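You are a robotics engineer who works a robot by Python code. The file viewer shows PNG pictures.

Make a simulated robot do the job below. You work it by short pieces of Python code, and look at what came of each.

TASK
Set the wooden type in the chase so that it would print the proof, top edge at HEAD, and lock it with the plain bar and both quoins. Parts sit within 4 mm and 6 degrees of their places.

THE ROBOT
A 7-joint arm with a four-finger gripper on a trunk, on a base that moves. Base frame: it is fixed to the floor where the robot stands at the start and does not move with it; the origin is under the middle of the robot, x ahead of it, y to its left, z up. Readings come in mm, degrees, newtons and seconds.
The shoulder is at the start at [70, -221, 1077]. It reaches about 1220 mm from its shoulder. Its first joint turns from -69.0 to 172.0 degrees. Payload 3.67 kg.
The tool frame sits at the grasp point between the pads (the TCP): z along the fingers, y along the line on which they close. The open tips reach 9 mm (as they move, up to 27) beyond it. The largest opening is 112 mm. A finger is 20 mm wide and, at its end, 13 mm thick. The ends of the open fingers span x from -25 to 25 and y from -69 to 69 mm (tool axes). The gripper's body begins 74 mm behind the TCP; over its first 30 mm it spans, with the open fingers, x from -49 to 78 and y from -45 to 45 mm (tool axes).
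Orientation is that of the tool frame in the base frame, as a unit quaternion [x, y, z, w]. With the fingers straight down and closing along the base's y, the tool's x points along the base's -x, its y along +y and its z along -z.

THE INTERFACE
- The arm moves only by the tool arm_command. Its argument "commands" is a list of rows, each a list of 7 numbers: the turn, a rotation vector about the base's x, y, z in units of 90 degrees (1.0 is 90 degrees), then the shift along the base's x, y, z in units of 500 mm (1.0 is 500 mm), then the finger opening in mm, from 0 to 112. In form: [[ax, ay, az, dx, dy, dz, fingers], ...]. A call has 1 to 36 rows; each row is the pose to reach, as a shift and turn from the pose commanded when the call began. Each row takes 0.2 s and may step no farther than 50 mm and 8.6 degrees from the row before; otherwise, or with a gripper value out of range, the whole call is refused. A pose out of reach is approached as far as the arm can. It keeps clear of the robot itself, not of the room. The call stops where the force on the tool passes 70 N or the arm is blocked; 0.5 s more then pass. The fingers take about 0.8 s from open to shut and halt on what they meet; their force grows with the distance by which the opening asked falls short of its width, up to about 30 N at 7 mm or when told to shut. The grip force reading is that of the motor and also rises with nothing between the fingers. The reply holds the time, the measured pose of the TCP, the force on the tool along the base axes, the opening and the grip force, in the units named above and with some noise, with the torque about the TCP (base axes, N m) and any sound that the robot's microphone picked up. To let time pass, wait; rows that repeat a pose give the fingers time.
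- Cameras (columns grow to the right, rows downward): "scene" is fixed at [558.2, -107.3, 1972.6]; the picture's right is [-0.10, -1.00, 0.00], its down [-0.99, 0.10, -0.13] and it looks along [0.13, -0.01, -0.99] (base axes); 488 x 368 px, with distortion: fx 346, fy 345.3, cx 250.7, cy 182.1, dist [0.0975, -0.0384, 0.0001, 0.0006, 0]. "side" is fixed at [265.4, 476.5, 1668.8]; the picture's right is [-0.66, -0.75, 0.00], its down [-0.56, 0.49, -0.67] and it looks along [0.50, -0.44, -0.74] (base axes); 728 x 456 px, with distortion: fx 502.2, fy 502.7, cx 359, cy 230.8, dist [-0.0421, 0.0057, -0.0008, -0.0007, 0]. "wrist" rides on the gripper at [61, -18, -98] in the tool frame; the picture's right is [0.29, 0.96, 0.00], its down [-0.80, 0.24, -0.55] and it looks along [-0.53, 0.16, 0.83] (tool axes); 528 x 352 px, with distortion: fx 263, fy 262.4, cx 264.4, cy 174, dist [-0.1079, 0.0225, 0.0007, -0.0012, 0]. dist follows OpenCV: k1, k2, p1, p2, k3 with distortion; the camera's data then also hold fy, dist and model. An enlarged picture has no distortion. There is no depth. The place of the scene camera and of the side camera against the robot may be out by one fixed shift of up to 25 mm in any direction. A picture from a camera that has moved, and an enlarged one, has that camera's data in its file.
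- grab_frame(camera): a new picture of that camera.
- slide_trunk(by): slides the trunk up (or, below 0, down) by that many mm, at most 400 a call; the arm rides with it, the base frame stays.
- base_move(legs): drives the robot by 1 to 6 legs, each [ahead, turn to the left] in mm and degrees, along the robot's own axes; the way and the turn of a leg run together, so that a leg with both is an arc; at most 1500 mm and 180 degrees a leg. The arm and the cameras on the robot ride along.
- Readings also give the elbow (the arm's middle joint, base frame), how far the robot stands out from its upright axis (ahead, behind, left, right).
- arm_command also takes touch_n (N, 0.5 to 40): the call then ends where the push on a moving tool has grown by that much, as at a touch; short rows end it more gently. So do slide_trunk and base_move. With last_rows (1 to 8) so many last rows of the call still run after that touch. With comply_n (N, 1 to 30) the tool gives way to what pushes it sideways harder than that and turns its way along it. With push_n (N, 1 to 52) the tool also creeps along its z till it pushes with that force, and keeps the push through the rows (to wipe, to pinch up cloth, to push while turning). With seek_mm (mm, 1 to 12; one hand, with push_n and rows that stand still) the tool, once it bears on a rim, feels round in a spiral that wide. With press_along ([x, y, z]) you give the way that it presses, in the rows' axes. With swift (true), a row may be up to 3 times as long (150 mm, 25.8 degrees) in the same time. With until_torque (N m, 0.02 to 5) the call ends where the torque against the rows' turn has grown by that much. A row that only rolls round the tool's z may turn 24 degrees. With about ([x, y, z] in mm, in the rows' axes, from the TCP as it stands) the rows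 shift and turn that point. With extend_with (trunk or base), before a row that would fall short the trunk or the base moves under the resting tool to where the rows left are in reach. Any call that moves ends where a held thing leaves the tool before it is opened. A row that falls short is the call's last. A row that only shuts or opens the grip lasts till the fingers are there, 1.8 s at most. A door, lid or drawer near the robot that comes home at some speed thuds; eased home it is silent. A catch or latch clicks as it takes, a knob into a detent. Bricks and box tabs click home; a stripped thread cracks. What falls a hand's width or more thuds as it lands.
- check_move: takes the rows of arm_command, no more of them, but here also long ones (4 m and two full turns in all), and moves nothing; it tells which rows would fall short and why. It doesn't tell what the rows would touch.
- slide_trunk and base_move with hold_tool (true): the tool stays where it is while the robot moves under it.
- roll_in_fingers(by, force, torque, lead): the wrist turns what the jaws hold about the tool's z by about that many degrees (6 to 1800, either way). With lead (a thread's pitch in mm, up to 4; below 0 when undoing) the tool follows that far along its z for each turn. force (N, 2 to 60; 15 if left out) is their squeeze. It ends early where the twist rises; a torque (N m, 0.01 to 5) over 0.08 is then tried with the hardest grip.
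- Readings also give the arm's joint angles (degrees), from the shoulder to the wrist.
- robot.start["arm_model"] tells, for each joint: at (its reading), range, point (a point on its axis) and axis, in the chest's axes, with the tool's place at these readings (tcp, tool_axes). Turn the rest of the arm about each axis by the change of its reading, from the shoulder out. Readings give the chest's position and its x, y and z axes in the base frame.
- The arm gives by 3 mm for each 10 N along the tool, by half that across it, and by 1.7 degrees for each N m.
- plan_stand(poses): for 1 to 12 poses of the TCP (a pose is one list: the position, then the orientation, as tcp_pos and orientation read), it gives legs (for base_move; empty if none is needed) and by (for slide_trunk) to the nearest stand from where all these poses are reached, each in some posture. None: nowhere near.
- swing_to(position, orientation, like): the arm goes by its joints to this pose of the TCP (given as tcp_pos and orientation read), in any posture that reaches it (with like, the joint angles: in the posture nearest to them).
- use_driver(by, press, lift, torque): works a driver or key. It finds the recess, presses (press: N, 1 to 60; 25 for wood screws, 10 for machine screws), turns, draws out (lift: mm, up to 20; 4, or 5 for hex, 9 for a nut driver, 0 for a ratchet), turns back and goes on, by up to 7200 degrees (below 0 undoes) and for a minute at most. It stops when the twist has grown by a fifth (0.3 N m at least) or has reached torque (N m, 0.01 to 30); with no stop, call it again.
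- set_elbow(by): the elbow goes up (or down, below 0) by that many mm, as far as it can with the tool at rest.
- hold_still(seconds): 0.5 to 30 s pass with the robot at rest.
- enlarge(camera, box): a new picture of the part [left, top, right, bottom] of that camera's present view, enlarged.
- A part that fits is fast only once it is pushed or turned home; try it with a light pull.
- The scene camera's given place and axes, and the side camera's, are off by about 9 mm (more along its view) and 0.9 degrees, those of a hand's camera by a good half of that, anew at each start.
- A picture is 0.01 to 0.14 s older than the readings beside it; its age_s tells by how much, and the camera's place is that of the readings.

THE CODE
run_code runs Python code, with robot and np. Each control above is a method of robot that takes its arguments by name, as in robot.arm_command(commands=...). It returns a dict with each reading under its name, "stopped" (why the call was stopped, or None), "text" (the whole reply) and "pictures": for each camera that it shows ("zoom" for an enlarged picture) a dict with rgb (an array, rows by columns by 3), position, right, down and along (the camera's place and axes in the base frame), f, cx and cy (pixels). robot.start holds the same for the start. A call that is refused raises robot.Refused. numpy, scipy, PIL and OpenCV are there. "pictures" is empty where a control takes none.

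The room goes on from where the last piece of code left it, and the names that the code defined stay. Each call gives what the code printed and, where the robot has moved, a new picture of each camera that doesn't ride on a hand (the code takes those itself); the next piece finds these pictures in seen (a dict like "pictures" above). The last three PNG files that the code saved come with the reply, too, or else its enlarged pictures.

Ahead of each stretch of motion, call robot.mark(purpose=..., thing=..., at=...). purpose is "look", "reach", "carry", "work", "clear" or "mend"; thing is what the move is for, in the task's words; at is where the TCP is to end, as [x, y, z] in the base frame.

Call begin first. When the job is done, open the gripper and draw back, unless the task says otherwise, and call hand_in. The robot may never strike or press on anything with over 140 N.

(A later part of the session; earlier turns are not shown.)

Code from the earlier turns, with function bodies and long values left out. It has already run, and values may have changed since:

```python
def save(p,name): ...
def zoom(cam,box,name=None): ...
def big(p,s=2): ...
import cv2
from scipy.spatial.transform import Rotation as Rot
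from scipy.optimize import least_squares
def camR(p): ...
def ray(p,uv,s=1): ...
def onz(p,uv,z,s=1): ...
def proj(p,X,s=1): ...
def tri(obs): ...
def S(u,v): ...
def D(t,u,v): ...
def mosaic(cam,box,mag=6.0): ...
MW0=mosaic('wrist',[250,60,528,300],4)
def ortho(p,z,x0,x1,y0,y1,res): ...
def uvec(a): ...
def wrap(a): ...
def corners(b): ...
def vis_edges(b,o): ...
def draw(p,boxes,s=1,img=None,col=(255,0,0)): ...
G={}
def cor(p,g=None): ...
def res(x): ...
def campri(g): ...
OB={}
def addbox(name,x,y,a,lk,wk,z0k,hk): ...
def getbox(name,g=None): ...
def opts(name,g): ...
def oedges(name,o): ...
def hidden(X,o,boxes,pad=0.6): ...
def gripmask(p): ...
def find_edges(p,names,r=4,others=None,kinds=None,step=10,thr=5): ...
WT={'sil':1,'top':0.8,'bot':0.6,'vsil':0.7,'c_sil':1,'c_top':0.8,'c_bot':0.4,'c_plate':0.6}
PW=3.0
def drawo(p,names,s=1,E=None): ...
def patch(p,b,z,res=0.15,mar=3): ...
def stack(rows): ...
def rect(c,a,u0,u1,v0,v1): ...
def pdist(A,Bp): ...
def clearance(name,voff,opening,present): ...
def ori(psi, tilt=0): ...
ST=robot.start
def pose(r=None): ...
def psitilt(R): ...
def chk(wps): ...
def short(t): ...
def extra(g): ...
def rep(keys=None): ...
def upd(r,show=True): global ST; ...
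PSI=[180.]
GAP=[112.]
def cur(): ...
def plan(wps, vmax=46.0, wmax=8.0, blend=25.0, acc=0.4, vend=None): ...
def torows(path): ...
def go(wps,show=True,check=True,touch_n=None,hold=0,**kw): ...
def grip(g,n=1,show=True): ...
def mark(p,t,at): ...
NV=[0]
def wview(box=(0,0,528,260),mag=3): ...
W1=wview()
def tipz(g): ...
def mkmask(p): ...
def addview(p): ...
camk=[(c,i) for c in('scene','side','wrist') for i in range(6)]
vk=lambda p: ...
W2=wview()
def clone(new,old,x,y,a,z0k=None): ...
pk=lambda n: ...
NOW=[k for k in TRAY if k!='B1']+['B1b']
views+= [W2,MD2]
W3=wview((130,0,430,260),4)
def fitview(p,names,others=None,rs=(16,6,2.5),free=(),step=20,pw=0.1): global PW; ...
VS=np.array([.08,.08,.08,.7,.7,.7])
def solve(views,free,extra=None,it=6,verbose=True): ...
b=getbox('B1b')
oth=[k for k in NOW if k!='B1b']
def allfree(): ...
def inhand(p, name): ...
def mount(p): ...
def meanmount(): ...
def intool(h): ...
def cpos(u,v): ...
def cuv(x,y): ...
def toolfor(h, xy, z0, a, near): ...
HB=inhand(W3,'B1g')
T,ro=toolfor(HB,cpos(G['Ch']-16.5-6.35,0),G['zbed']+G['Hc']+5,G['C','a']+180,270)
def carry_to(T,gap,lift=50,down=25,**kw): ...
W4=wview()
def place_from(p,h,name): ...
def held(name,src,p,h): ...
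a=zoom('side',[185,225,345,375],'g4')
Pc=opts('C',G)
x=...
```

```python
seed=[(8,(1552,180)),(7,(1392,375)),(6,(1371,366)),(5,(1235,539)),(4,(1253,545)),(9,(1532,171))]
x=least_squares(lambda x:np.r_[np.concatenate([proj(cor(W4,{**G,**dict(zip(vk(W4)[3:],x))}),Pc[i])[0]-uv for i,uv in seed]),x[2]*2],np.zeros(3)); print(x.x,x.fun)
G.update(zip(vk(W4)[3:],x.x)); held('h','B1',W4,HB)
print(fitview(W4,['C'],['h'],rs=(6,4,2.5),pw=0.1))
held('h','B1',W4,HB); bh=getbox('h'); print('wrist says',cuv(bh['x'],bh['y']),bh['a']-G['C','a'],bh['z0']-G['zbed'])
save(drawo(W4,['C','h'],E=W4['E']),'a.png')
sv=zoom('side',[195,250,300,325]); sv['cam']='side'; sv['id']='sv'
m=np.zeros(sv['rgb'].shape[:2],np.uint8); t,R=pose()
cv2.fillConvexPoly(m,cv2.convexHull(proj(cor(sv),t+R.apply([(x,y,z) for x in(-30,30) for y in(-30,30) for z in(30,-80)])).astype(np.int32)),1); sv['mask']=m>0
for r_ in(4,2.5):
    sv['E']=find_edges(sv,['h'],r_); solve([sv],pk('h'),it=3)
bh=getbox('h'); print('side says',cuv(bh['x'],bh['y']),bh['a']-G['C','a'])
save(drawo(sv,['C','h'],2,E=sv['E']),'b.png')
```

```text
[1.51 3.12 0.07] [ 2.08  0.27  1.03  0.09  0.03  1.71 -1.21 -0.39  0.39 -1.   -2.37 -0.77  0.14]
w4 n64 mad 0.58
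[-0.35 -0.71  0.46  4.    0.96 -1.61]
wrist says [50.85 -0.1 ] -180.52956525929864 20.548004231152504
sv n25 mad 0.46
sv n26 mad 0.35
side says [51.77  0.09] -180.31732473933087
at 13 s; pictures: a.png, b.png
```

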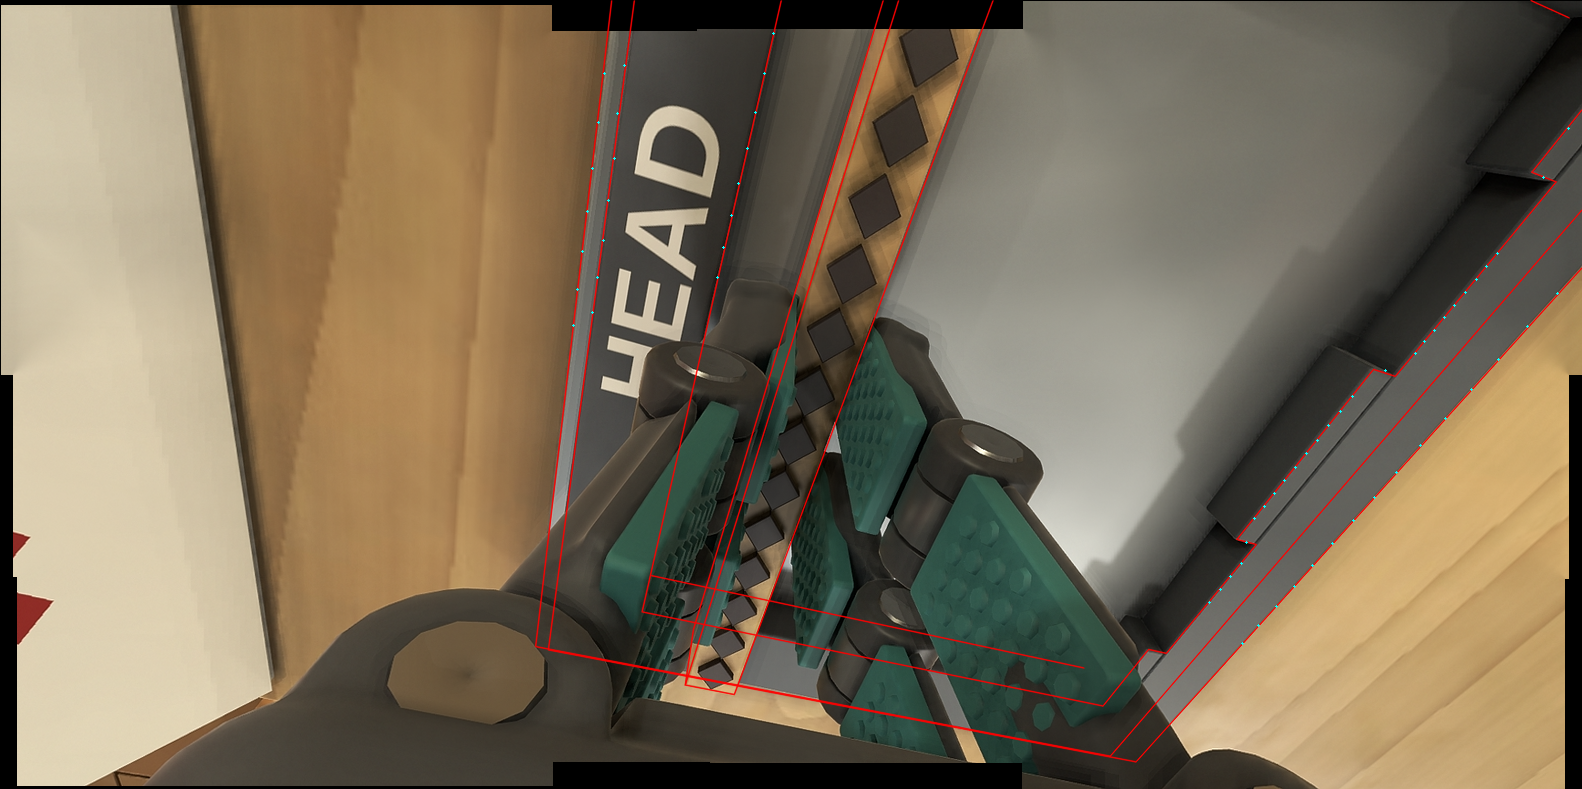

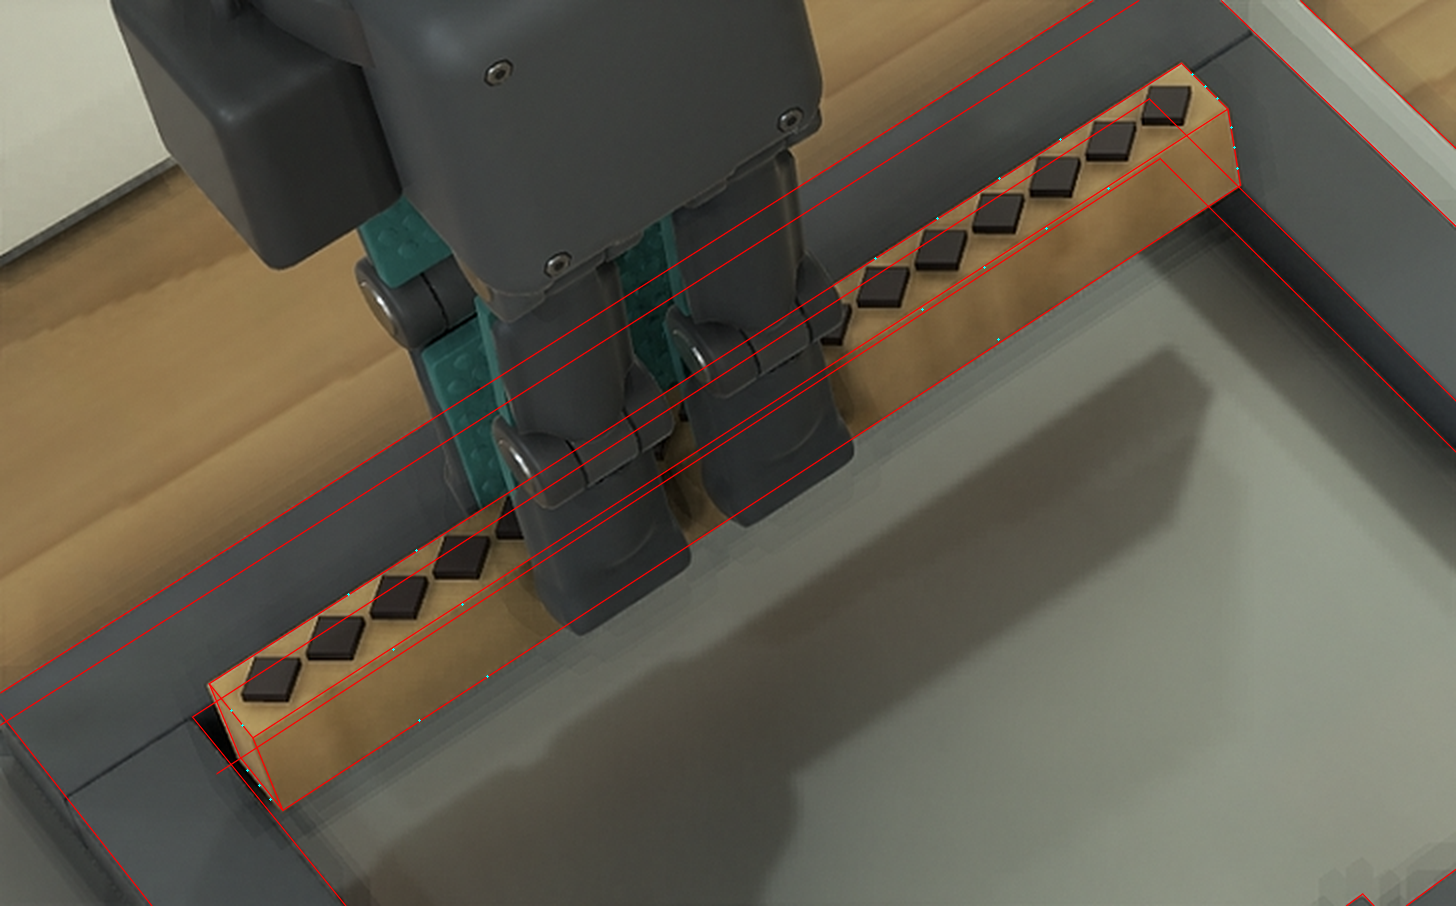

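```python
bh=getbox('h'); G['h4','z']=bh['z0']; clone('h4','B1',bh['x'],bh['y'],bh['a'],('h4','z'))
sv['E']=find_edges(sv,['h4'],3); W4['E']=find_edges(W4,['C','h4'],7,step=20); views+=[W4,sv]
sd=solve(views,allfree(),extra,it=3)
W4['E']=find_edges(W4,['C','h4'],3,step=20); sv['E']=find_edges(sv,['h4'],2.5)
sd=solve(views,allfree(),extra,it=3); rep()
for p in(W1,W2,W3,W4): print(np.array([G[k] for k in vk(p)]))
bh=getbox('h4'); print('joint',cuv(bh['x'],bh['y']),bh['a']-G['C','a'],bh['z0']-G['zbed'],sd['h4','z'])
HB=inhand(W3,'B1g'); print(intool(HB)[0],intool(inhand(W4,'h4'))[0])
save(drawo(W4,['C','h4'],E=W4['E']),'a.png')
```

```text
scene n845 mad 0.14; side n1393 mad 0.16; w0 n495 mad 0.16; w1 n169 mad 0.23; w2 n121 mad 0.23; d2 n27 mad 0.14; w3 n100 mad 0.24; w4 n80 mad 0.86; sv n26 mad 0.33
scene n845 mad 0.14; side n1393 mad 0.16; w0 n495 mad 0.15; w1 n169 mad 0.23; w2 n121 mad 0.23; d2 n27 mad 0.15; w3 n100 mad 0.22; w4 n74 mad 0.71; sv n26 mad 0.27
scene [ 0.06  0.04  0.61 -7.32  4.97 -9.13] +- [0.19 0.1  0.06 3.63 2.04 1.23]
side [  0.48   0.19   0.38 -12.13   1.39 -16.44] +- [0.06 0.08 0.05 1.5  1.33 1.37]
wrist [ 0.17 -0.22  0.01  0.79  6.29 -4.33] +- [0.06 0.04 0.06 0.23 0.23 0.4 ]
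{'LL': (42.32, 0.12), 'H': (20.29, 0.16), 'ztray': (844.58, 0.57), 'zbed': (842.26, 0.76), 'Hc': (16.31, 0.35), 'w_B': (179.61, 0.47), 'Cw': (181.85, 0.34), 'Ch': (72.71, 0.15), 'Cn': (78.73, 0.21), 'C_x': (753.3, 0.57), 'C_y': (269.79, 0.69), 'C_a': (0.83, 0.09), 'B1_x': (863.2, 0.6), 'B1_y': (-146.63, 0.47), 'B1_a': (89.83, 0.23)}
[-0.01 -0.04  0.01 -0.62  0.03 -0.86]
[ 0.   -0.03  0.03 -0.87 -0.02  0.17]
[-0.    0.02  0.01  0.57 -0.04  0.47]
[-0.01  0.02  0.01  0.75  0.07  0.12]
joint [50.55  0.69] -180.30228476061046 22.243710021688912 0.9207559943987167
[16.58  0.7  36.95] [14.65  0.46 36.53]
at 13 s; pictures: a.png
```

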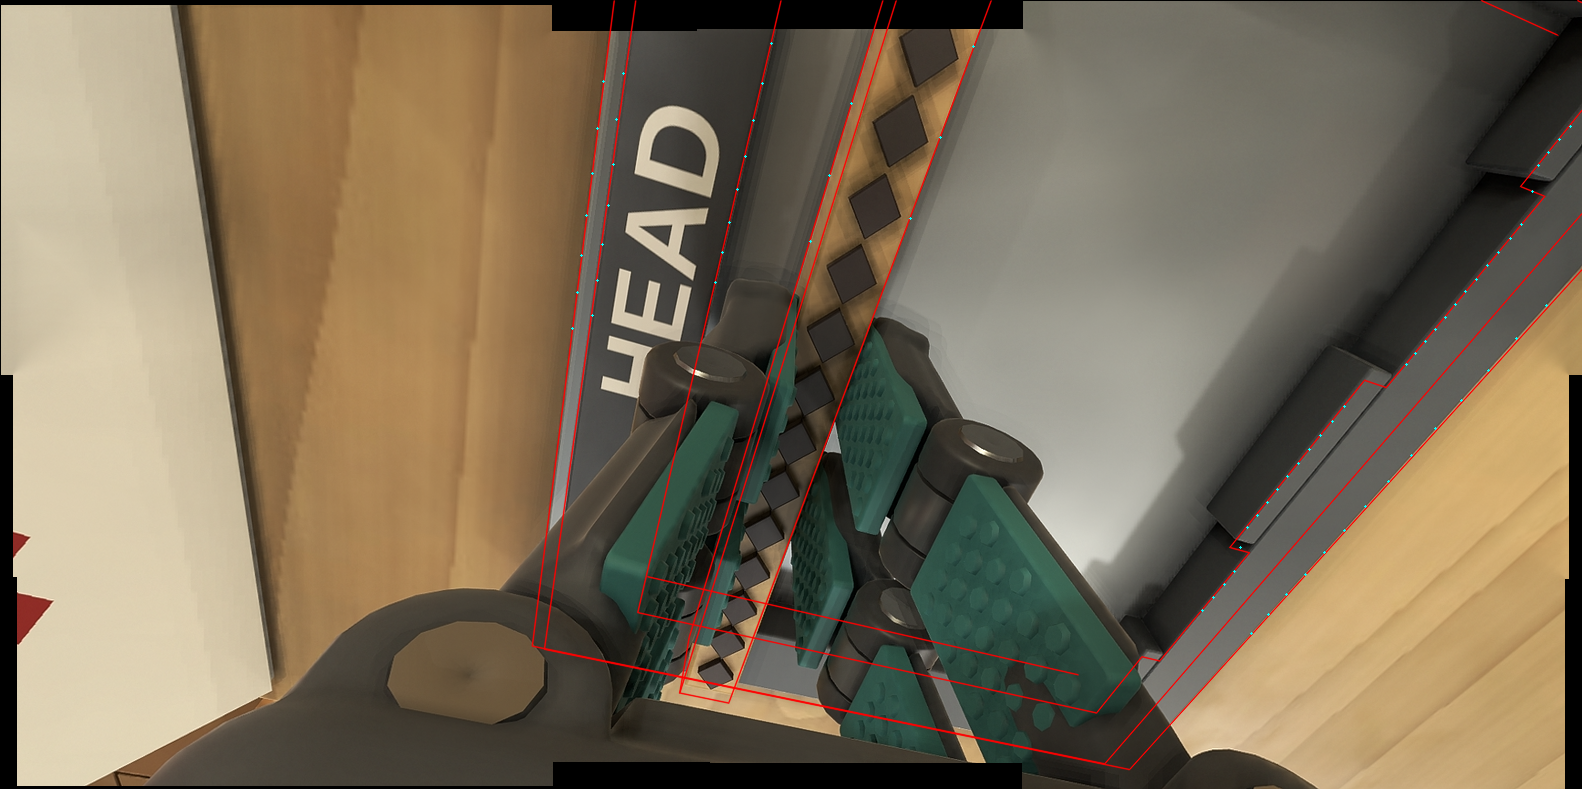

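```python
sc=zoom('scene',[105,130,186,191]); sc['cam']='scene'; sc['id']='sc'
m=np.zeros(sc['rgb'].shape[:2],np.uint8); cv2.fillPoly(m,[np.array([(0,0),(185,0),(190,160),(488,372),(0,372)])],1); sc['mask']=m>0
for r_ in(3,2):
    sc['E']=find_edges(sc,['h4'],r_,step=6); sv['E']=find_edges(sv,['h4'],r_,step=8); s_=solve([sv,sc],pk('h4')+[('h4','z')],it=3)
bh=getbox('h4'); print('fixed cams',cuv(bh['x'],bh['y']),bh['a']-G['C','a'],bh['z0']-G['zbed'],s_)
save(drawo(sc,['C','h4'],2.5,E=sc['E']),'a.png')
```

```text
sv n30 mad 0.40; sc n9 mad 0.19
sv n29 mad 0.42; sc n10 mad 0.20
fixed cams [50.84  0.54] -180.33899655932476 21.813142045665018 {('h4', 'x'): np.float64(0.8251299539185349), ('h4', 'y'): np.float64(0.4356202153598354), ('h4', 'a'): np.float64(0.31658118933808943), ('h4', 'z'): np.float64(1.2210055247819103)}
at 13 s; pictures: a.png
```

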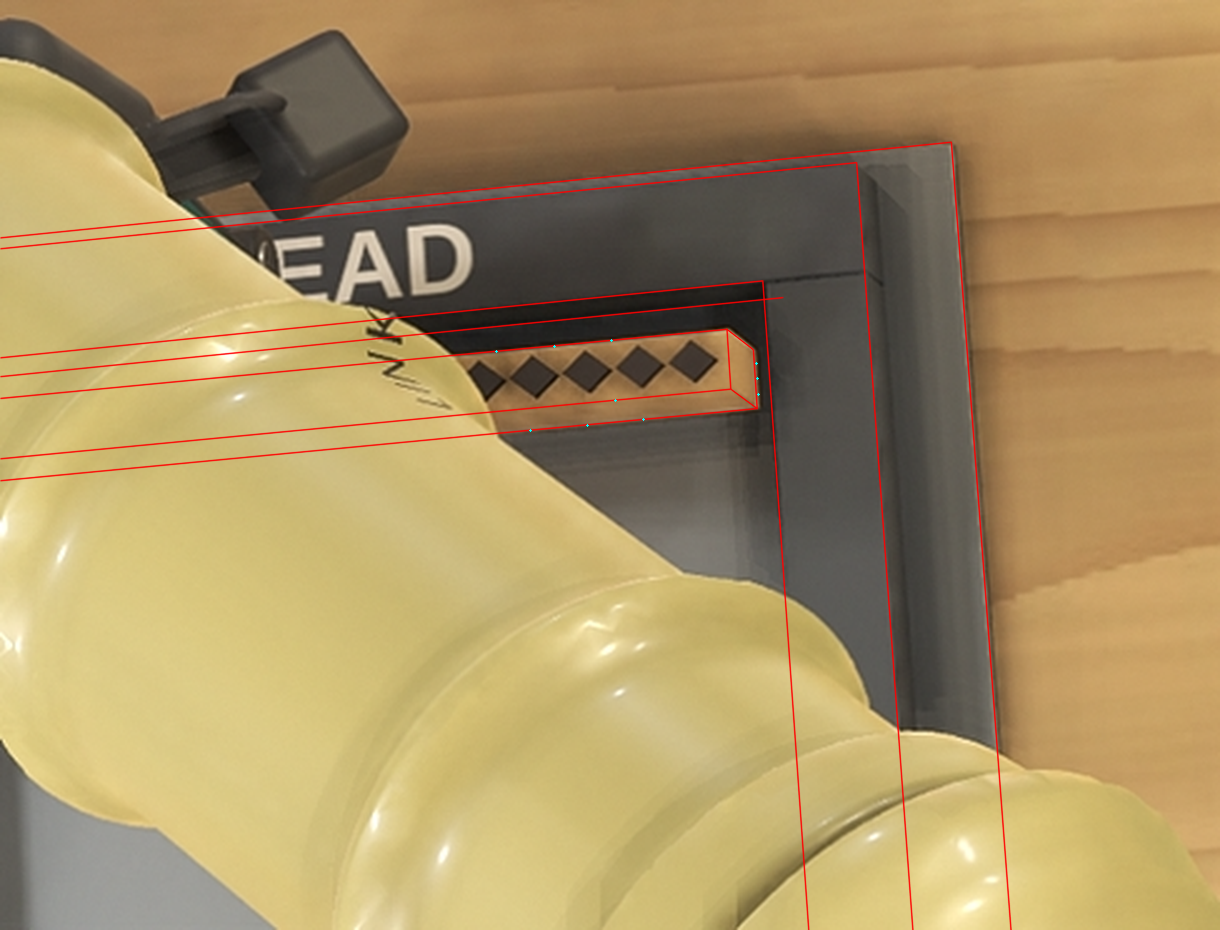

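```python
def dvec(du,dv,dz,da=0,dt=0):
    a=G['C','a']; return np.r_[du*uvec(a)+dv*uvec(a+90),dz,da,dt]
s=cur(); A=s+dvec(-0.6,-0.5,-2,0.3); Bq=s+dvec(-0.6,-0.5,-23.0,0.3)
mark('carry','top diamond border',Bq)
go([(*A,7),(*Bq,7)],touch_n=3,blend=1,vmax=4.5,acc=0.6)
sv=zoom('side',[195,250,300,325]); sv['cam']='side'; sv['id']='sv2'
bh=getbox('h4'); clone('cB1','B1',*cpos(50.2,0),G['C','a'],'zbed')
save(drawo(sv,['cB1'],2),'a.png')
```

```text
t 15.5 tcp [804.4 287.4 881. ] psi,tilt,roll [270.97  -0.    -0.49] F [-0.2, -0.9, 1.0] gap 12.8 22.3 J [118.8, -16.6, 42.1, 63.0, -33.4, -62.8, -38.8] STOP: stopped in row 7: the force on the tool changed by as much as was asked; the commanded pose now lies on the row's line, as far along as the tool got
at 16 s; pictures: scene, side, a.png
```

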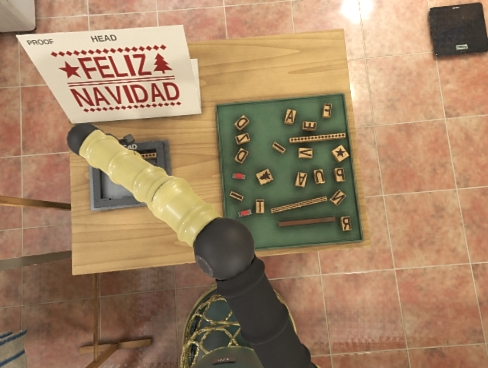

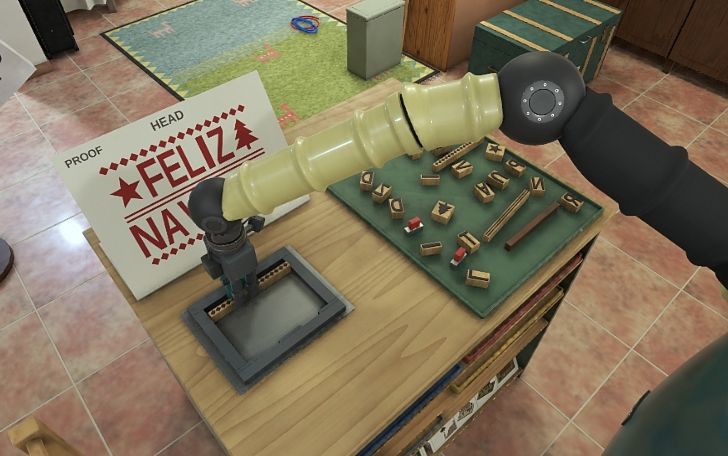

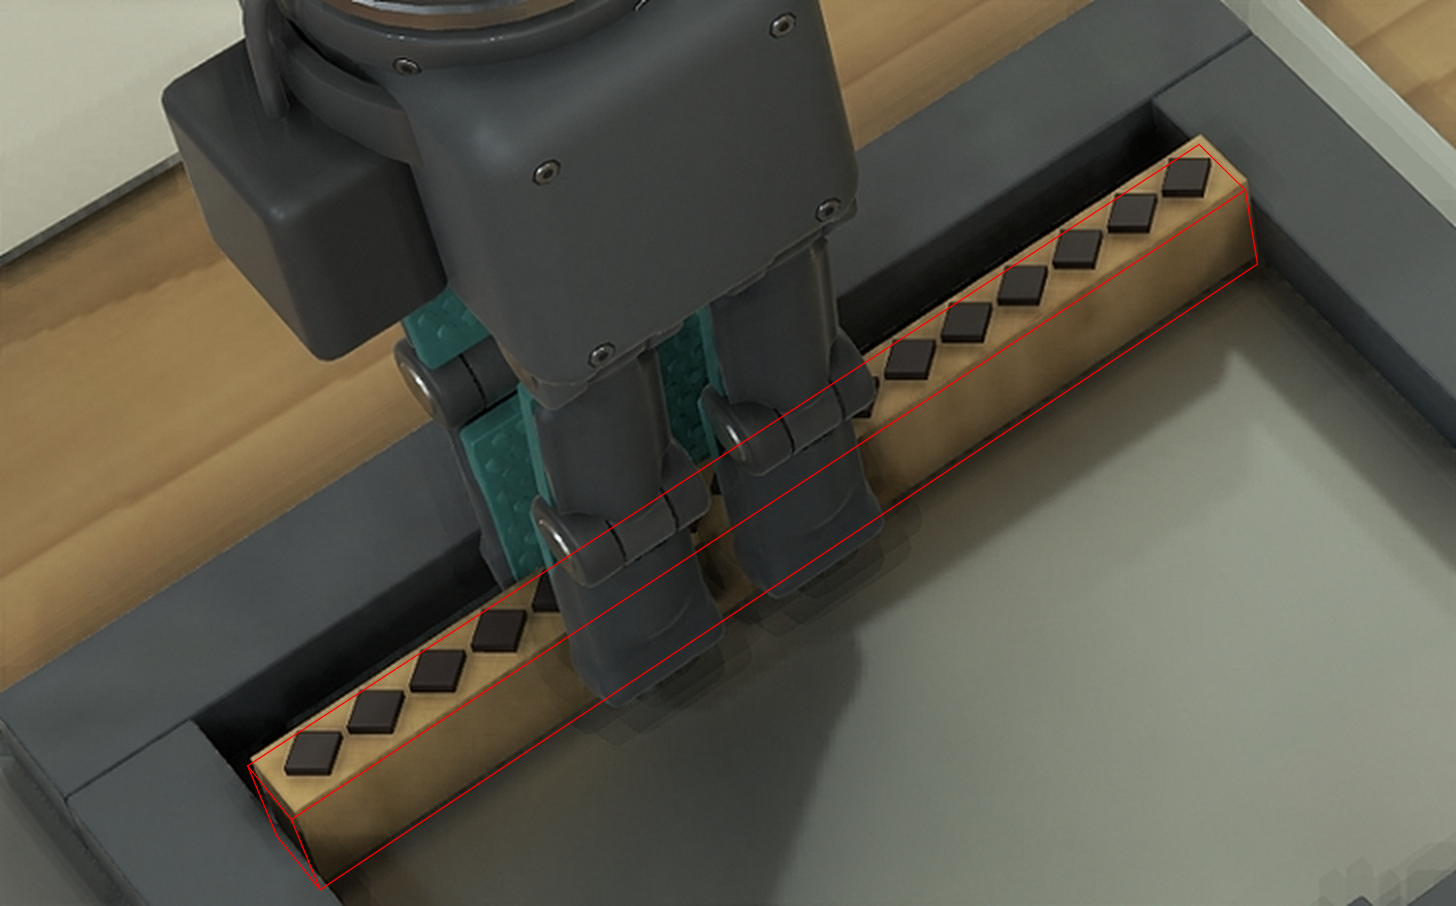

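```python
mark('clear','top diamond border',cur()); grip(18)
NOW=[k for k in NOW if k!='B1b']; IN=['cB1']
def solids(names):
    out=[]
    for n in names:
        b=getbox(n)
        if 'Q' in n: out+=[(n,b),(n+'tab',dict(b,w=25,l=12,z0=b['z1'],z1=b['z1']+21))]
        elif 'bar' in n: out.append((n,b))
        else: out+=[(n,b),(n,dict(b,w=b['w']-3,l=b['l']-3,z1=b['z1']+3))]
    return out
def walls():
    a=G['C','a']; z0=G['zbed']; z1=z0+G['Hc']; W=G['Cw']/2; out=[]
    for n,(u0,u1,v0,v1) in {'head':(G['Ch'],G['Coh'],-113,113),'foot':(-G['Cof'],-G['Cn'],-113,113),'left':(-98,96,W,113),'right':(-98,96,-113,-W),'tabm':(-G['Cn'],-G['Cf'],-G['Cn2'],G['Cn2']),'tabl':(-G['Cn'],-G['Cf'],G['Cn1'],113),'tabr':(-G['Cn'],-G['Cf'],-113,-G['Cn1'])}.items():
        c=cpos((u0+u1)/2,(v0+v1)/2); out.append((n,dict(x=c[0],y=c[1],a=a,l=u1-u0,w=v1-v0,z0=z0,z1=z1)))
    return out
def tipz(g): return 27-(60.4-np.sqrt(60.4**2-(g/2-13)**2))
YO=0.6
def fpts(s,gap):
    tz=tipz(gap); xs=np.r_[np.linspace(5,25,9),-np.linspace(5,25,9)]
    X=np.array([(x,YO+sg*(gap/2+y),tz-z) for x in xs for sg in(1,-1) for y in(0,4,9,13) for z in(0,3,6,9,12,16,22,30)])
    return s[:3]+ori(s[3],s[4]).apply(X)
def clear3(s,gap,S_):
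    X=fpts(s,gap); out={}
    for n,b in S_:
        u=uvec(b['a']); d=X-[b['x'],b['y'],(b['z0']+b['z1'])/2]; q=np.abs(np.c_[d[:,:2]@u,d[:,:2]@[-u[1],u[0]],d[:,2]])-np.array([b['l'],b['w'],b['z1']-b['z0']])/2
        dist=np.linalg.norm(np.maximum(q,0),axis=1)+np.minimum(q.max(1),0); out[n]=min(out.get(n,1e9),float(dist.min()))
    return [(n,round(d,1)) for n,d in sorted(out.items(),key=lambda e:e[1])[:2]]
def gstate(b,base=270,tilt=0,m=3.5,d=10,gap=42,near=None):
    sg=1 if base==270 else -1; ps=base+b['a']
    ps=ps%360 if near is None else near+wrap(ps-near)
    c=np.r_[np.array([b['x'],b['y']])+uvec(b['a']+90)*(-b['w']/2+m+d*np.tan(np.radians(tilt))),b['z1']-d]
    return np.r_[c-ori(ps,sg*tilt).apply([sg*25,YO,tipz(gap)]),ps,sg*tilt]
pres=list(NOW)
for k in('star','F','E','L','I1','I1f','I2','I2f','Z','tree','rule','N','Nf','A1','V','D1','A2','D2'):
    n=k.rstrip('f')
    if k!='rule':
        b=getbox(n)
        if k.endswith('f'): b['a']+=180
        print(k,[(t,clear3(gstate(b,270,t),51,solids([p for p in pres if p!=n]))[0]) for t in(0,12,18,24)])
    if k not in('I1','I2','I2f','N') : pres.remove(n)
```

```text
t 16.1 tcp [803.5 286.9 880.3] psi,tilt,roll [270.97  -0.    -0.49] F [1.0, -0.2, 0.1] gap 17.9 0.1 J [118.9, -16.6, 42.1, 63.2, -33.4, -62.8, -38.8]  ('mean force', [0.28, 0.12, 0.42])
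star [(0, ('B2', 1.1)), (12, ('B2', 1.3)), (18, ('B2', 3.9)), (24, ('P', 6.2))]
F [(0, ('E', 8.0)), (12, ('E', 8.0)), (18, ('E', 8.3)), (24, ('E', 9.9))]
E [(0, ('A1', 9.7)), (12, ('A1', 9.7)), (18, ('A1', 11.3)), (24, ('A1', 12.5))]
L [(0, ('Q2', -4.4)), (12, ('Q2tab', -4.7)), (18, ('Q2tab', -4.5)), (24, ('Q2tab', -4.2))]
I1 [(0, ('V', 31.2)), (12, ('V', 31.0)), (18, ('B2', 30.5)), (24, ('B2', 29.3))]
I1f [(0, ('B2', -4.5)), (12, ('B2', -1.8)), (18, ('B2', 1.7)), (24, ('B2', 5.5))]
I2 [(0, ('Q2', -4.4)), (12, ('Q2tab', -4.1)), (18, ('Q2tab', -4.0)), (24, ('Q2tab', -3.5))]
I2f [(0, ('Q1', 1.6)), (12, ('Q1tab', 3.7)), (18, ('Q1tab', 4.0)), (24, ('Q1tab', 4.8))]
Z [(0, ('D1', 0.1)), (12, ('D1', 0.8)), (18, ('D1', 3.4)), (24, ('D1', 8.0))]
tree [(0, ('Q1', 21.2)), (12, ('Q1', 21.6)), (18, ('Q1', 21.7)), (24, ('Q1', 21.7))]
N [(0, ('P', -0.7)), (12, ('P', 0.1)), (18, ('P', 2.2)), (24, ('P', 6.2))]
Nf [(0, ('R', 7.1)), (12, ('R', 6.4)), (18, ('R', 9.0)), (24, ('R', 12.2))]
A1 [(0, ('B2', 33.2)), (12, ('B2', 33.1)), (18, ('B2', 33.0)), (24, ('B2', 32.9))]
V [(0, ('B2', -5.2)), (12, ('B2', -2.1)), (18, ('B2', 1.7)), (24, ('B2', 6.0))]
D1 [(0, ('D2', 53.7)), (12, ('D2', 52.8)), (18, ('D2', 51.6)), (24, ('D2', 49.9))]
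A2 [(0, ('U', -3.9)), (12, ('U', -1.8)), (18, ('U', 1.7)), (24, ('U', 5.9))]
D2 [(0, ('Q1', 22.3)), (12, ('Q1tab', 21.9)), (18, ('Q1tab', 20.9)), (24, ('Q1tab', 20.0))]
at 16 s; pictures: scene, side
```

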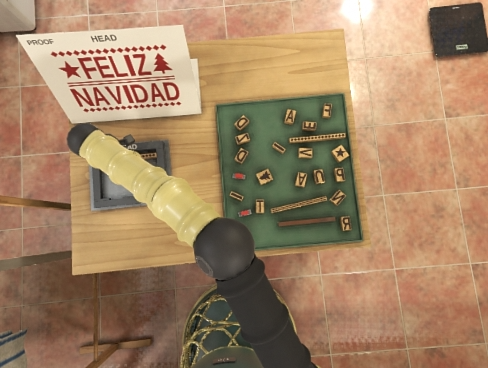

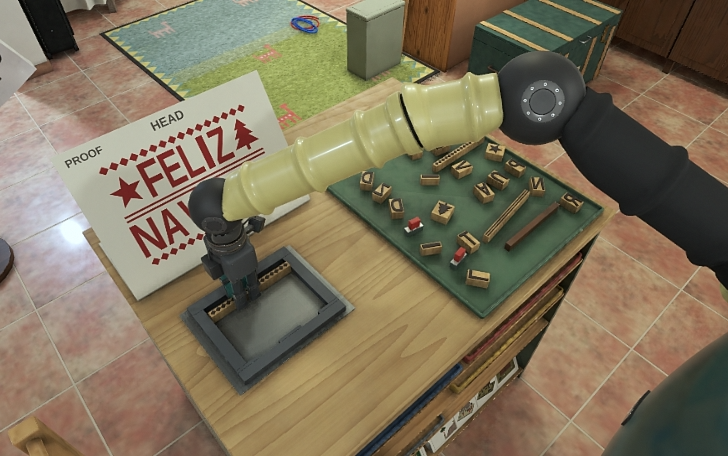

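```python
ZT=925.
def reach_hover(T,gap,up=24,mid=None,**kw):
    s=cur(); H=T+[0,0,up,0,0]; zc_=max(ZT,H[2]+15,s[2]+30)
    w=[(s[0],s[1],zc_,s[3],s[4],GAP[0])]+([(*m_,gap) for m_ in mid] if mid else [])+[(H[0],H[1],zc_,H[3],H[4],gap),(*H,gap)]
    return go(w,blend=[20]+[80]*len(mid or [])+[18],**kw)
def sideview(names,box=(190,245,335,385),fit=True,free=None,rs=(5,3,2),scene=True,occl=None):
    vs=[]
    for cam,bx in(('side',box),('scene',(92,143,172,207)))[:2 if scene else 1]:
        p=mosaic(cam,list(bx),5 if cam=='side' else 6); NV[0]+=1; p['id']=cam[:2]+str(NV[0]); armmask(p); vs.append(p)
    if fit:
        for r_ in rs:
            for p in vs: p['E']=find_edges(p,names,r_*(1 if p['cam']=='side' else 0.7),others=(occl or IN)+[n for n in names if n not in(occl or IN)],step=8)
            solve(vs,free or [k for n in names for k in pk(n)],it=3,verbose=r_==rs[-1])
    return vs
def armmask(p):
    q=cor(p); t,R=pose(); m=np.zeros(p['rgb'].shape[:2],np.uint8); g=ST['finger_gap']; tz=tipz(g)
    def fill(X): cv2.fillConvexPoly(m,cv2.convexHull(np.clip(proj(q,X),-2e4,2e4).astype(np.int32)),1)
    for s in(1,-1):
        for xs in((3,27),(-27,-3)): fill(t+R.apply([(x,s*y,z) for x in xs for y,z in((g/2-1,tz+2),(g/2+15,tz+2),(g/2+25,tz-45),(45,-75),(10,-75),(g/2-1,tz-45))]))
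    fill(t+R.apply([(x,y,z) for x in(-52,45) for y in(-48,48) for z in(-72,-230)])); fill(t+R.apply([(x,y,z) for x in(35,100) for y in(-50,10) for z in(-90,-160)]))
    wr=t+R.apply([0,0,-221]); el=np.array(ST['elbow'],float); sph=np.array([(i,j,k) for i in(-1,0,1) for j in(-1,0,1) for k in(-1,0,1) if(i,j,k)!=(0,0,0)],float); sph/=np.linalg.norm(sph,axis=1,keepdims=True)
    fill(np.vstack([wr+48*sph,el+68*sph])); p['mask']=(m>0)|(cv2.dilate((p['rgb'].max(2)<3).astype(np.uint8),np.ones((7,7),np.uint8))>0)
def rel(n):
    b=getbox(n); u,v=cuv(b['x'],b['y']); return '%s u %.2f v %.2f (right %.2f left %.2f) a %.2f z %.2f'%(n,u,v,v-b['w']/2,v+b['w']/2,(b['a']-G['C','a']+90)%180-90,b['z0']-G['zbed'])
T=gstate(getbox('star'),270,24,d=10); print(T)
mark('reach','star',T); reach_hover(T,52)
W5=wview(); addview(W5); print(fitview(W5,NOW,pw=0.3)); save(drawo(W5,NOW,E=W5['E']),'a.png')
vs=sideview(['cB1']); print(rel('cB1')); save(drawo(vs[0],['cB1'],1.5,vs[0]['E']),'b.png')
```

```text
[ 757.78 -412.23  889.23  118.86   24.  ]
t 21.2 tcp [ 758.8 -414.1  911.9] psi,tilt,roll [118.59  24.06   0.17] F [0.4, -0.2, -0.5] gap 52.1 0.0 J [140.7, -8.3, -20.1, 106.8, -0.1, -22.1, 53.0] 
w5 n142 mad 0.24
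[-0.19  0.02 -0.01 -1.92  1.13  0.87]
si6 n35 mad 0.62; sc7 n35 mad 1.29
cB1 u 50.86 v -1.09 (right -90.89 left 88.72) a 0.12 z 0.00
at 21 s; pictures: scene, side, a.png, b.png
```

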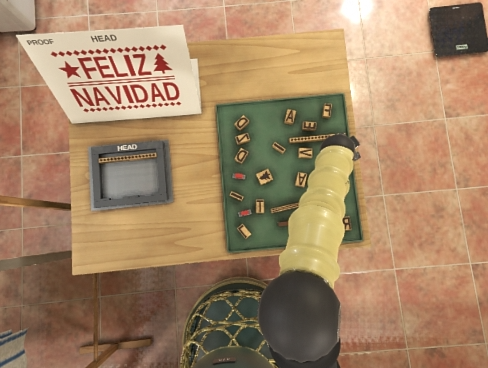

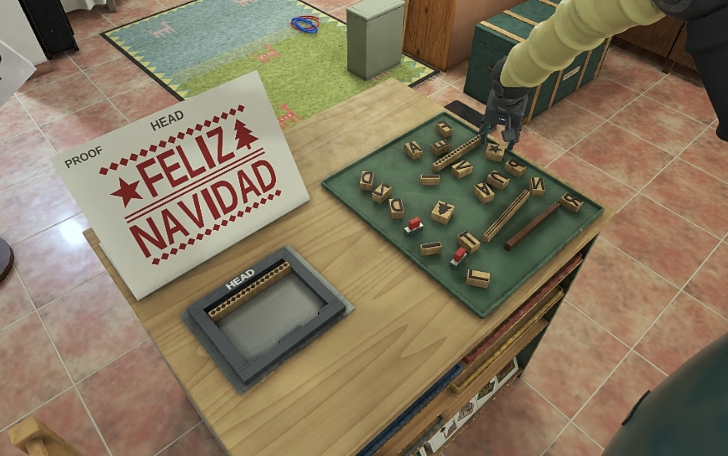

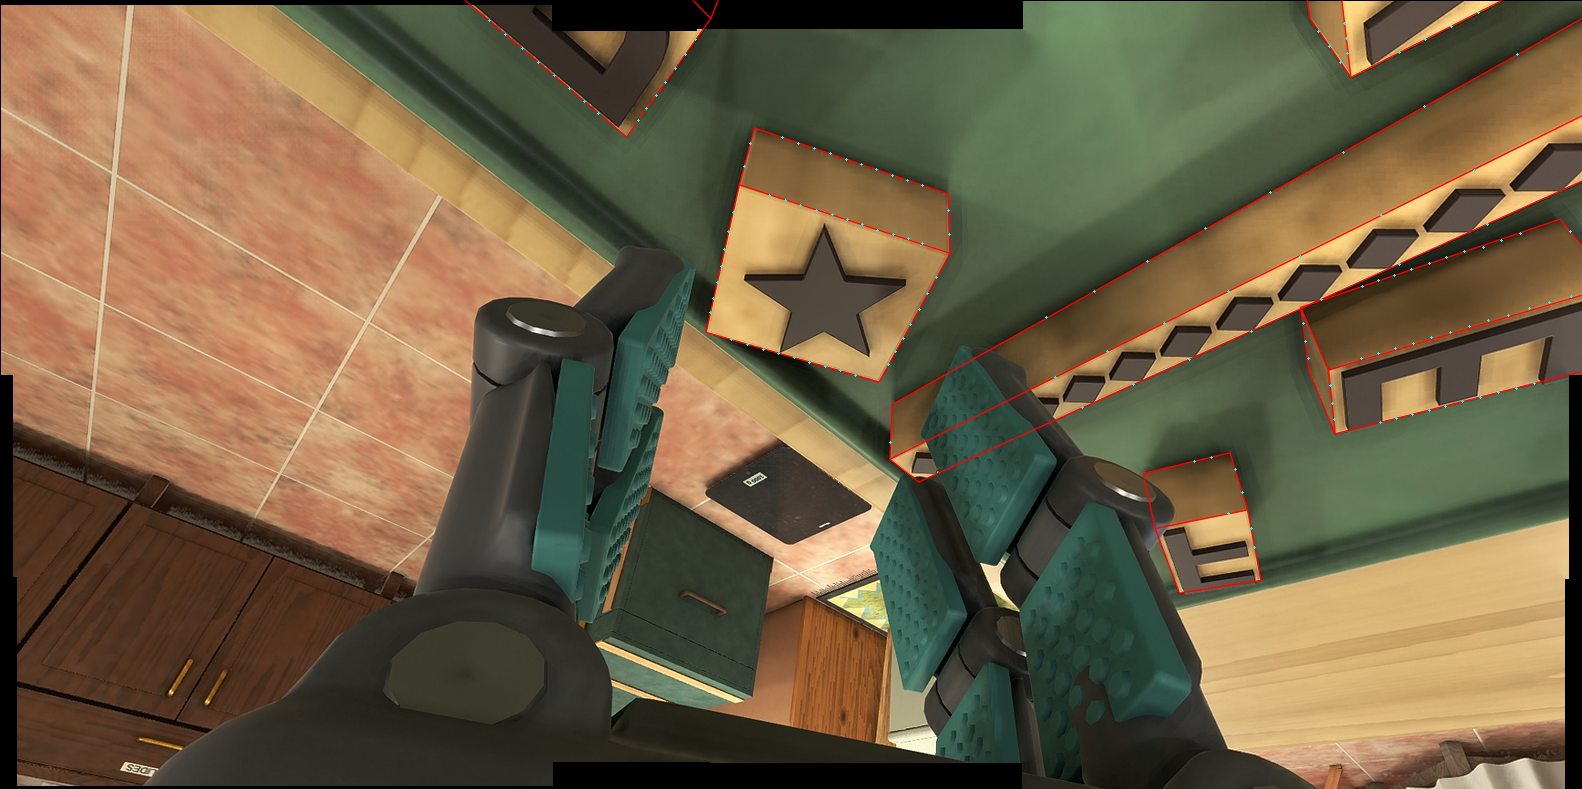

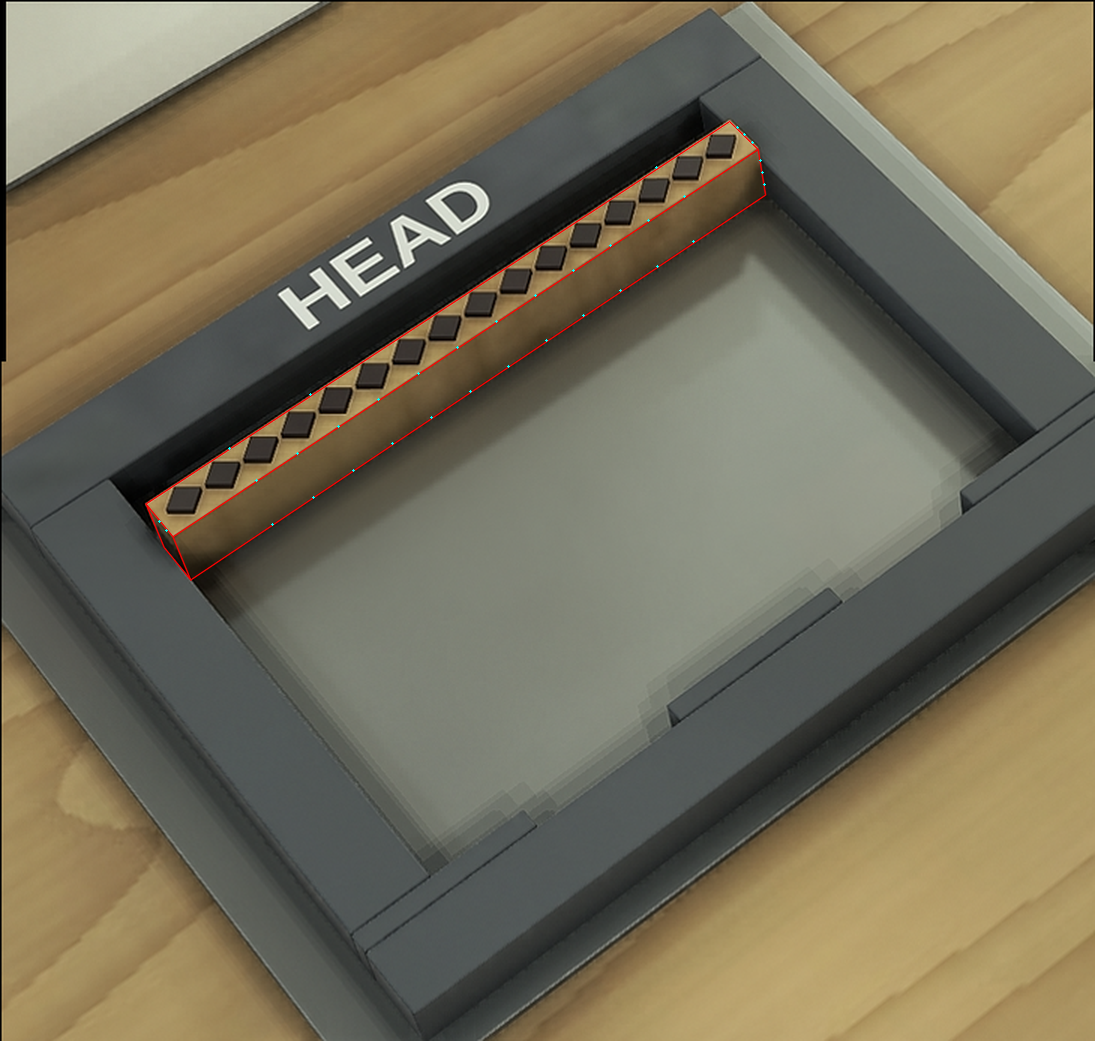

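```python
G['zin']=G['zbed']; OB['cB1']['k'][5]='zin'
views=[p for p in views if p is not W4 and p is not sv]+[W5]+vs
sd=solve(views,allfree(),extra,it=3); rep(['LL','H','ztray','zbed','zin','Hc',('w','B'),'Cw','Ch','Cn',('C','x'),('C','y'),('C','a')]); print(rel('cB1'))
for p in(W1,W2,W3,W5): print(np.array([G[k] for k in vk(p)]))
def vstate(p):
    # TCP state as the wrist camera's fit has it
    o,Rm=meanmount(); q=cor(p); R=Rot.from_matrix(camR(q).T@Rm); ps,t,ro=psitilt(R)
    return np.r_[q['position']-R.apply(o),PSI[0]+wrap(ps-PSI[0]),t]
print(meanmount()[0],vstate(W5),cur())
print(intool(inhand(W3,'B1g'))[0])
t,R=W5['tcp']; o,Rm=meanmount(); q=cor(W5)
for uv,x in(((962,346),25),((921,430),5),((905,476),-5),((871,546),-25),((694,266),25)):
    d=Rm.T@camR(q)@ray(q,uv)[0]; print(uv,'on x',o+d*(x-o[0])/d[0],'on z',o+d*(tipz(52)-o[2])/d[2])
```

```text
scene n845 mad 0.13; side n1393 mad 0.18; w0 n495 mad 0.16; w1 n169 mad 0.24; w2 n121 mad 0.25; d2 n27 mad 0.17; w3 n100 mad 0.25; sv n29 mad 0.28; w5 n142 mad 0.42; si6 n35 mad 0.18; sc7 n35 mad 0.30
scene [ 0.09  0.    0.53 -6.    5.5  -8.38] +- [0.18 0.1  0.07 3.64 2.09 1.35]
side [  0.47   0.12   0.32 -10.63   2.66 -16.19] +- [0.06 0.09 0.05 1.63 1.58 1.44]
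wrist [ 0.16 -0.16 -0.06  0.86  6.37 -4.44] +- [0.06 0.05 0.06 0.23 0.24 0.38]
{'LL': (42.36, 0.12), 'H': (20.28, 0.15), 'ztray': (844.4, 0.56), 'zbed': (841.93, 0.8), 'zin': (843.79, 1.13), 'Hc': (16.3, 0.35), 'w_B': (179.77, 0.5), 'Cw': (182.0, 0.35), 'Ch': (72.76, 0.15), 'Cn': (78.8, 0.22), 'C_x': (754.77, 0.83), 'C_y': (269.92, 0.8), 'C_a': (0.74, 0.1)}
cB1 u 49.82 v -0.81 (right -90.70 left 89.07) a 0.23 z 1.86
[-0.01 -0.01  0.01 -0.04 -0.18 -0.93]
[ 0.01 -0.01  0.03 -0.26 -0.22  0.04]
[ 0.01  0.03  0.01  1.16 -0.29  0.38]
[-0.04 -0.01  0.   -1.14  0.96  0.29]
[  57.85  -18.2  -105.41] [ 758.78 -412.55  912.55  118.59   23.99] [ 758.8  -414.1   911.9   118.59   24.06]
[16.38  0.98 36.85]
(962, 346) on x [25.   26.73 22.46] on z [24.2  27.82 25.58]
(921, 430) on x [ 5.   27.44 26.17] on z [ 5.23 27.24 25.58]
(905, 476) on x [-5.   27.5  23.55] on z [-5.99 28.22 25.58]
(871, 546) on x [-25.    27.36  24.52] on z [-25.68  27.74  25.58]
(694, 266) on x [ 25.   -25.08  20.94] on z [ 23.79 -25.34  25.58]
at 21 s; pictures: none, as the robot has not moved
```

```python
YO=1.0
def descend(p,T,gap,touch=5):
    d=T-vstate(p); d[3]=wrap(d[3]); s=cur(); print('delta',d)
    A=s+d*[1,1,0.3,1,1]; return go([(*A,gap),(*(s+d),gap)],touch_n=touch,blend=3,vmax=5,acc=0.7,check=False)
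T=gstate(getbox('star'),270,24,d=10); mark('reach','star',T)
descend(W5,T,52)
def quick(names,box=(150,10,400,177),s=2,fit=True,others=None):
    p=zoom('wrist',list(box)); p['cam']='wrist'; NV[0]+=1; p['id']='w%d'%NV[0]; p['tcp']=pose(); p['gap']=ST['finger_gap']; addview(p)
    return p
W6=wview((60,0,470,200),3); addview(W6); print(fitview(W6,NOW,pw=0.3)); print('off',vstate(W6)-T); save(drawo(W6,NOW,E=W6['E']),'a.png')
```

```text
delta [ -0.86  -0.29 -23.52   0.27   0.01]
t 22.7 tcp [ 756.4 -413.5  891.3] psi,tilt,roll [118.63  24.02   0.02] F [-0.3, -0.1, 0.0] gap 52.1 0.0 J [138.9, -8.3, -20.1, 107.3, 0.3, -19.9, 53.2] 
w8 n87 mad 0.29
[-0.12 -0.14  0.01 -1.49  0.87  1.14]
off [-1.48  0.3   0.4  -0.2  -0.22]
at 23 s; pictures: scene, side, a.png
```

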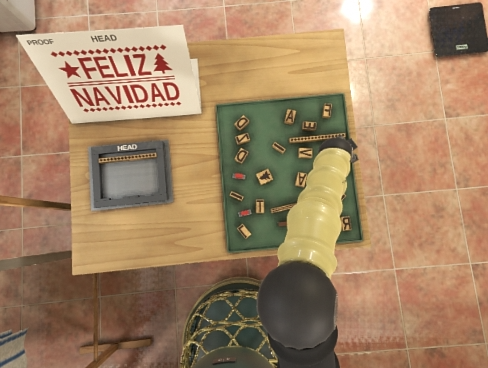

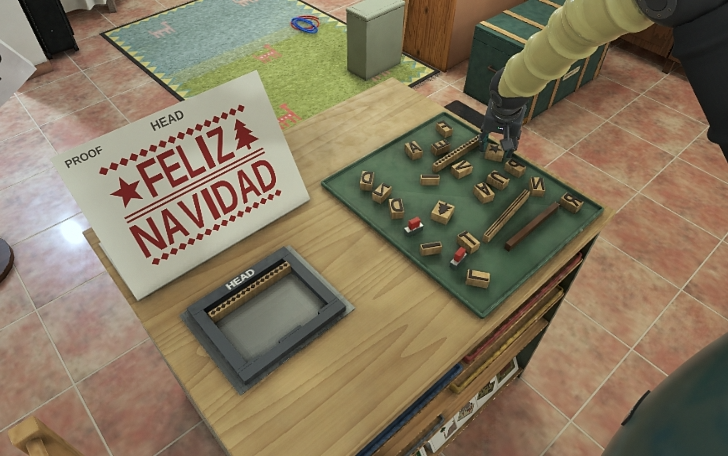

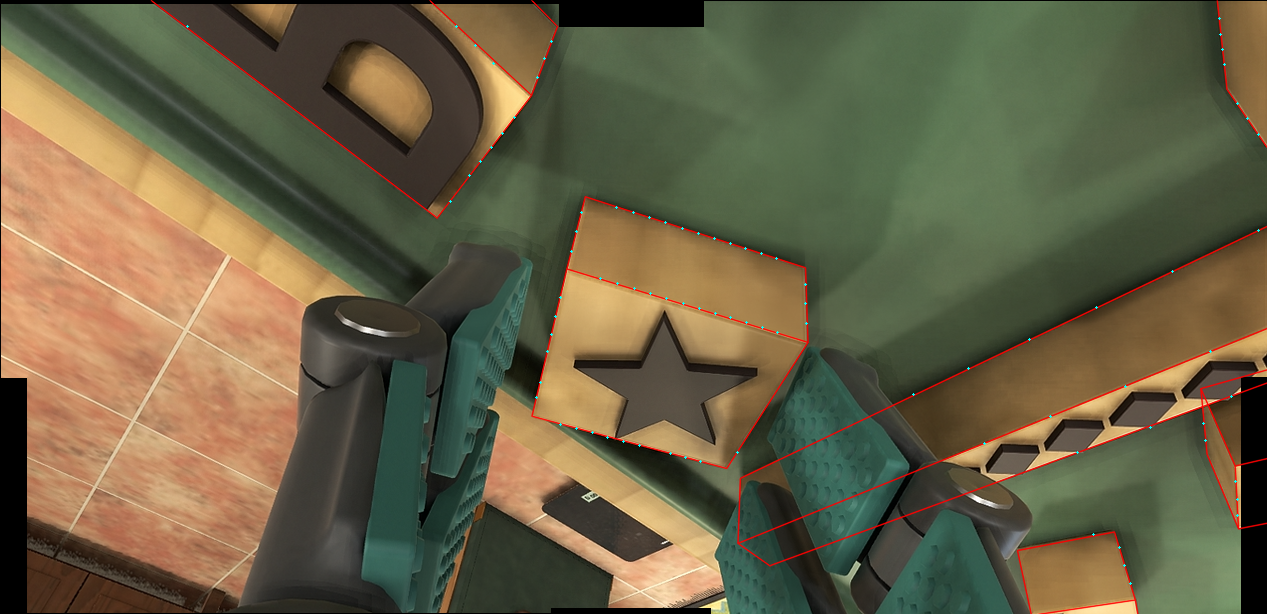

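```python
def grab(name,width,src=None,thing=None,others=None):
    global NOW
    mark('reach',thing or name,cur()); grip(width)
    p=wview((60,0,470,220),3); addview(p); b=getbox(name); g=name+'g'; clone(g,name,b['x'],b['y'],b['a'])
    oth=[k for k in NOW if k!=name]
    fitview(p,oth,oth+[g],pw=0.3); off=fitview(p,oth+[g],rs=(14,6,2.5),free=pk(g),pw=0.3)
    h=inhand(p,g); o,Ro=intool(h); b2=getbox(g)
    print('view off',off,'moved',np.array([b2[k]-b[k] for k in 'xya']),'in tool',o)
    save(drawo(p,oth+[g],E=p['E']),'a.png'); return p,h
W7,HB=grab('star',36)
```

```text
t 23.6 tcp [ 756.7 -413.   891.6] psi,tilt,roll [119.05  23.96   0.03] F [-0.4, 0.0, 0.5] gap 42.3 23.4 J [139.0, -8.1, -20.0, 107.3, 0.1, -19.8, 52.9]  ('mean force', [0.13, -0.12, -0.15])
w9 n44 mad 0.41
w9 n86 mad 0.53
view off [-0.37 -0.26 -0.1  -1.86  0.81 -0.25] moved [-0.05 -0.85  0.18] in tool [17.75  1.1  41.56]
at 24 s; pictures: scene, side, a.png
```

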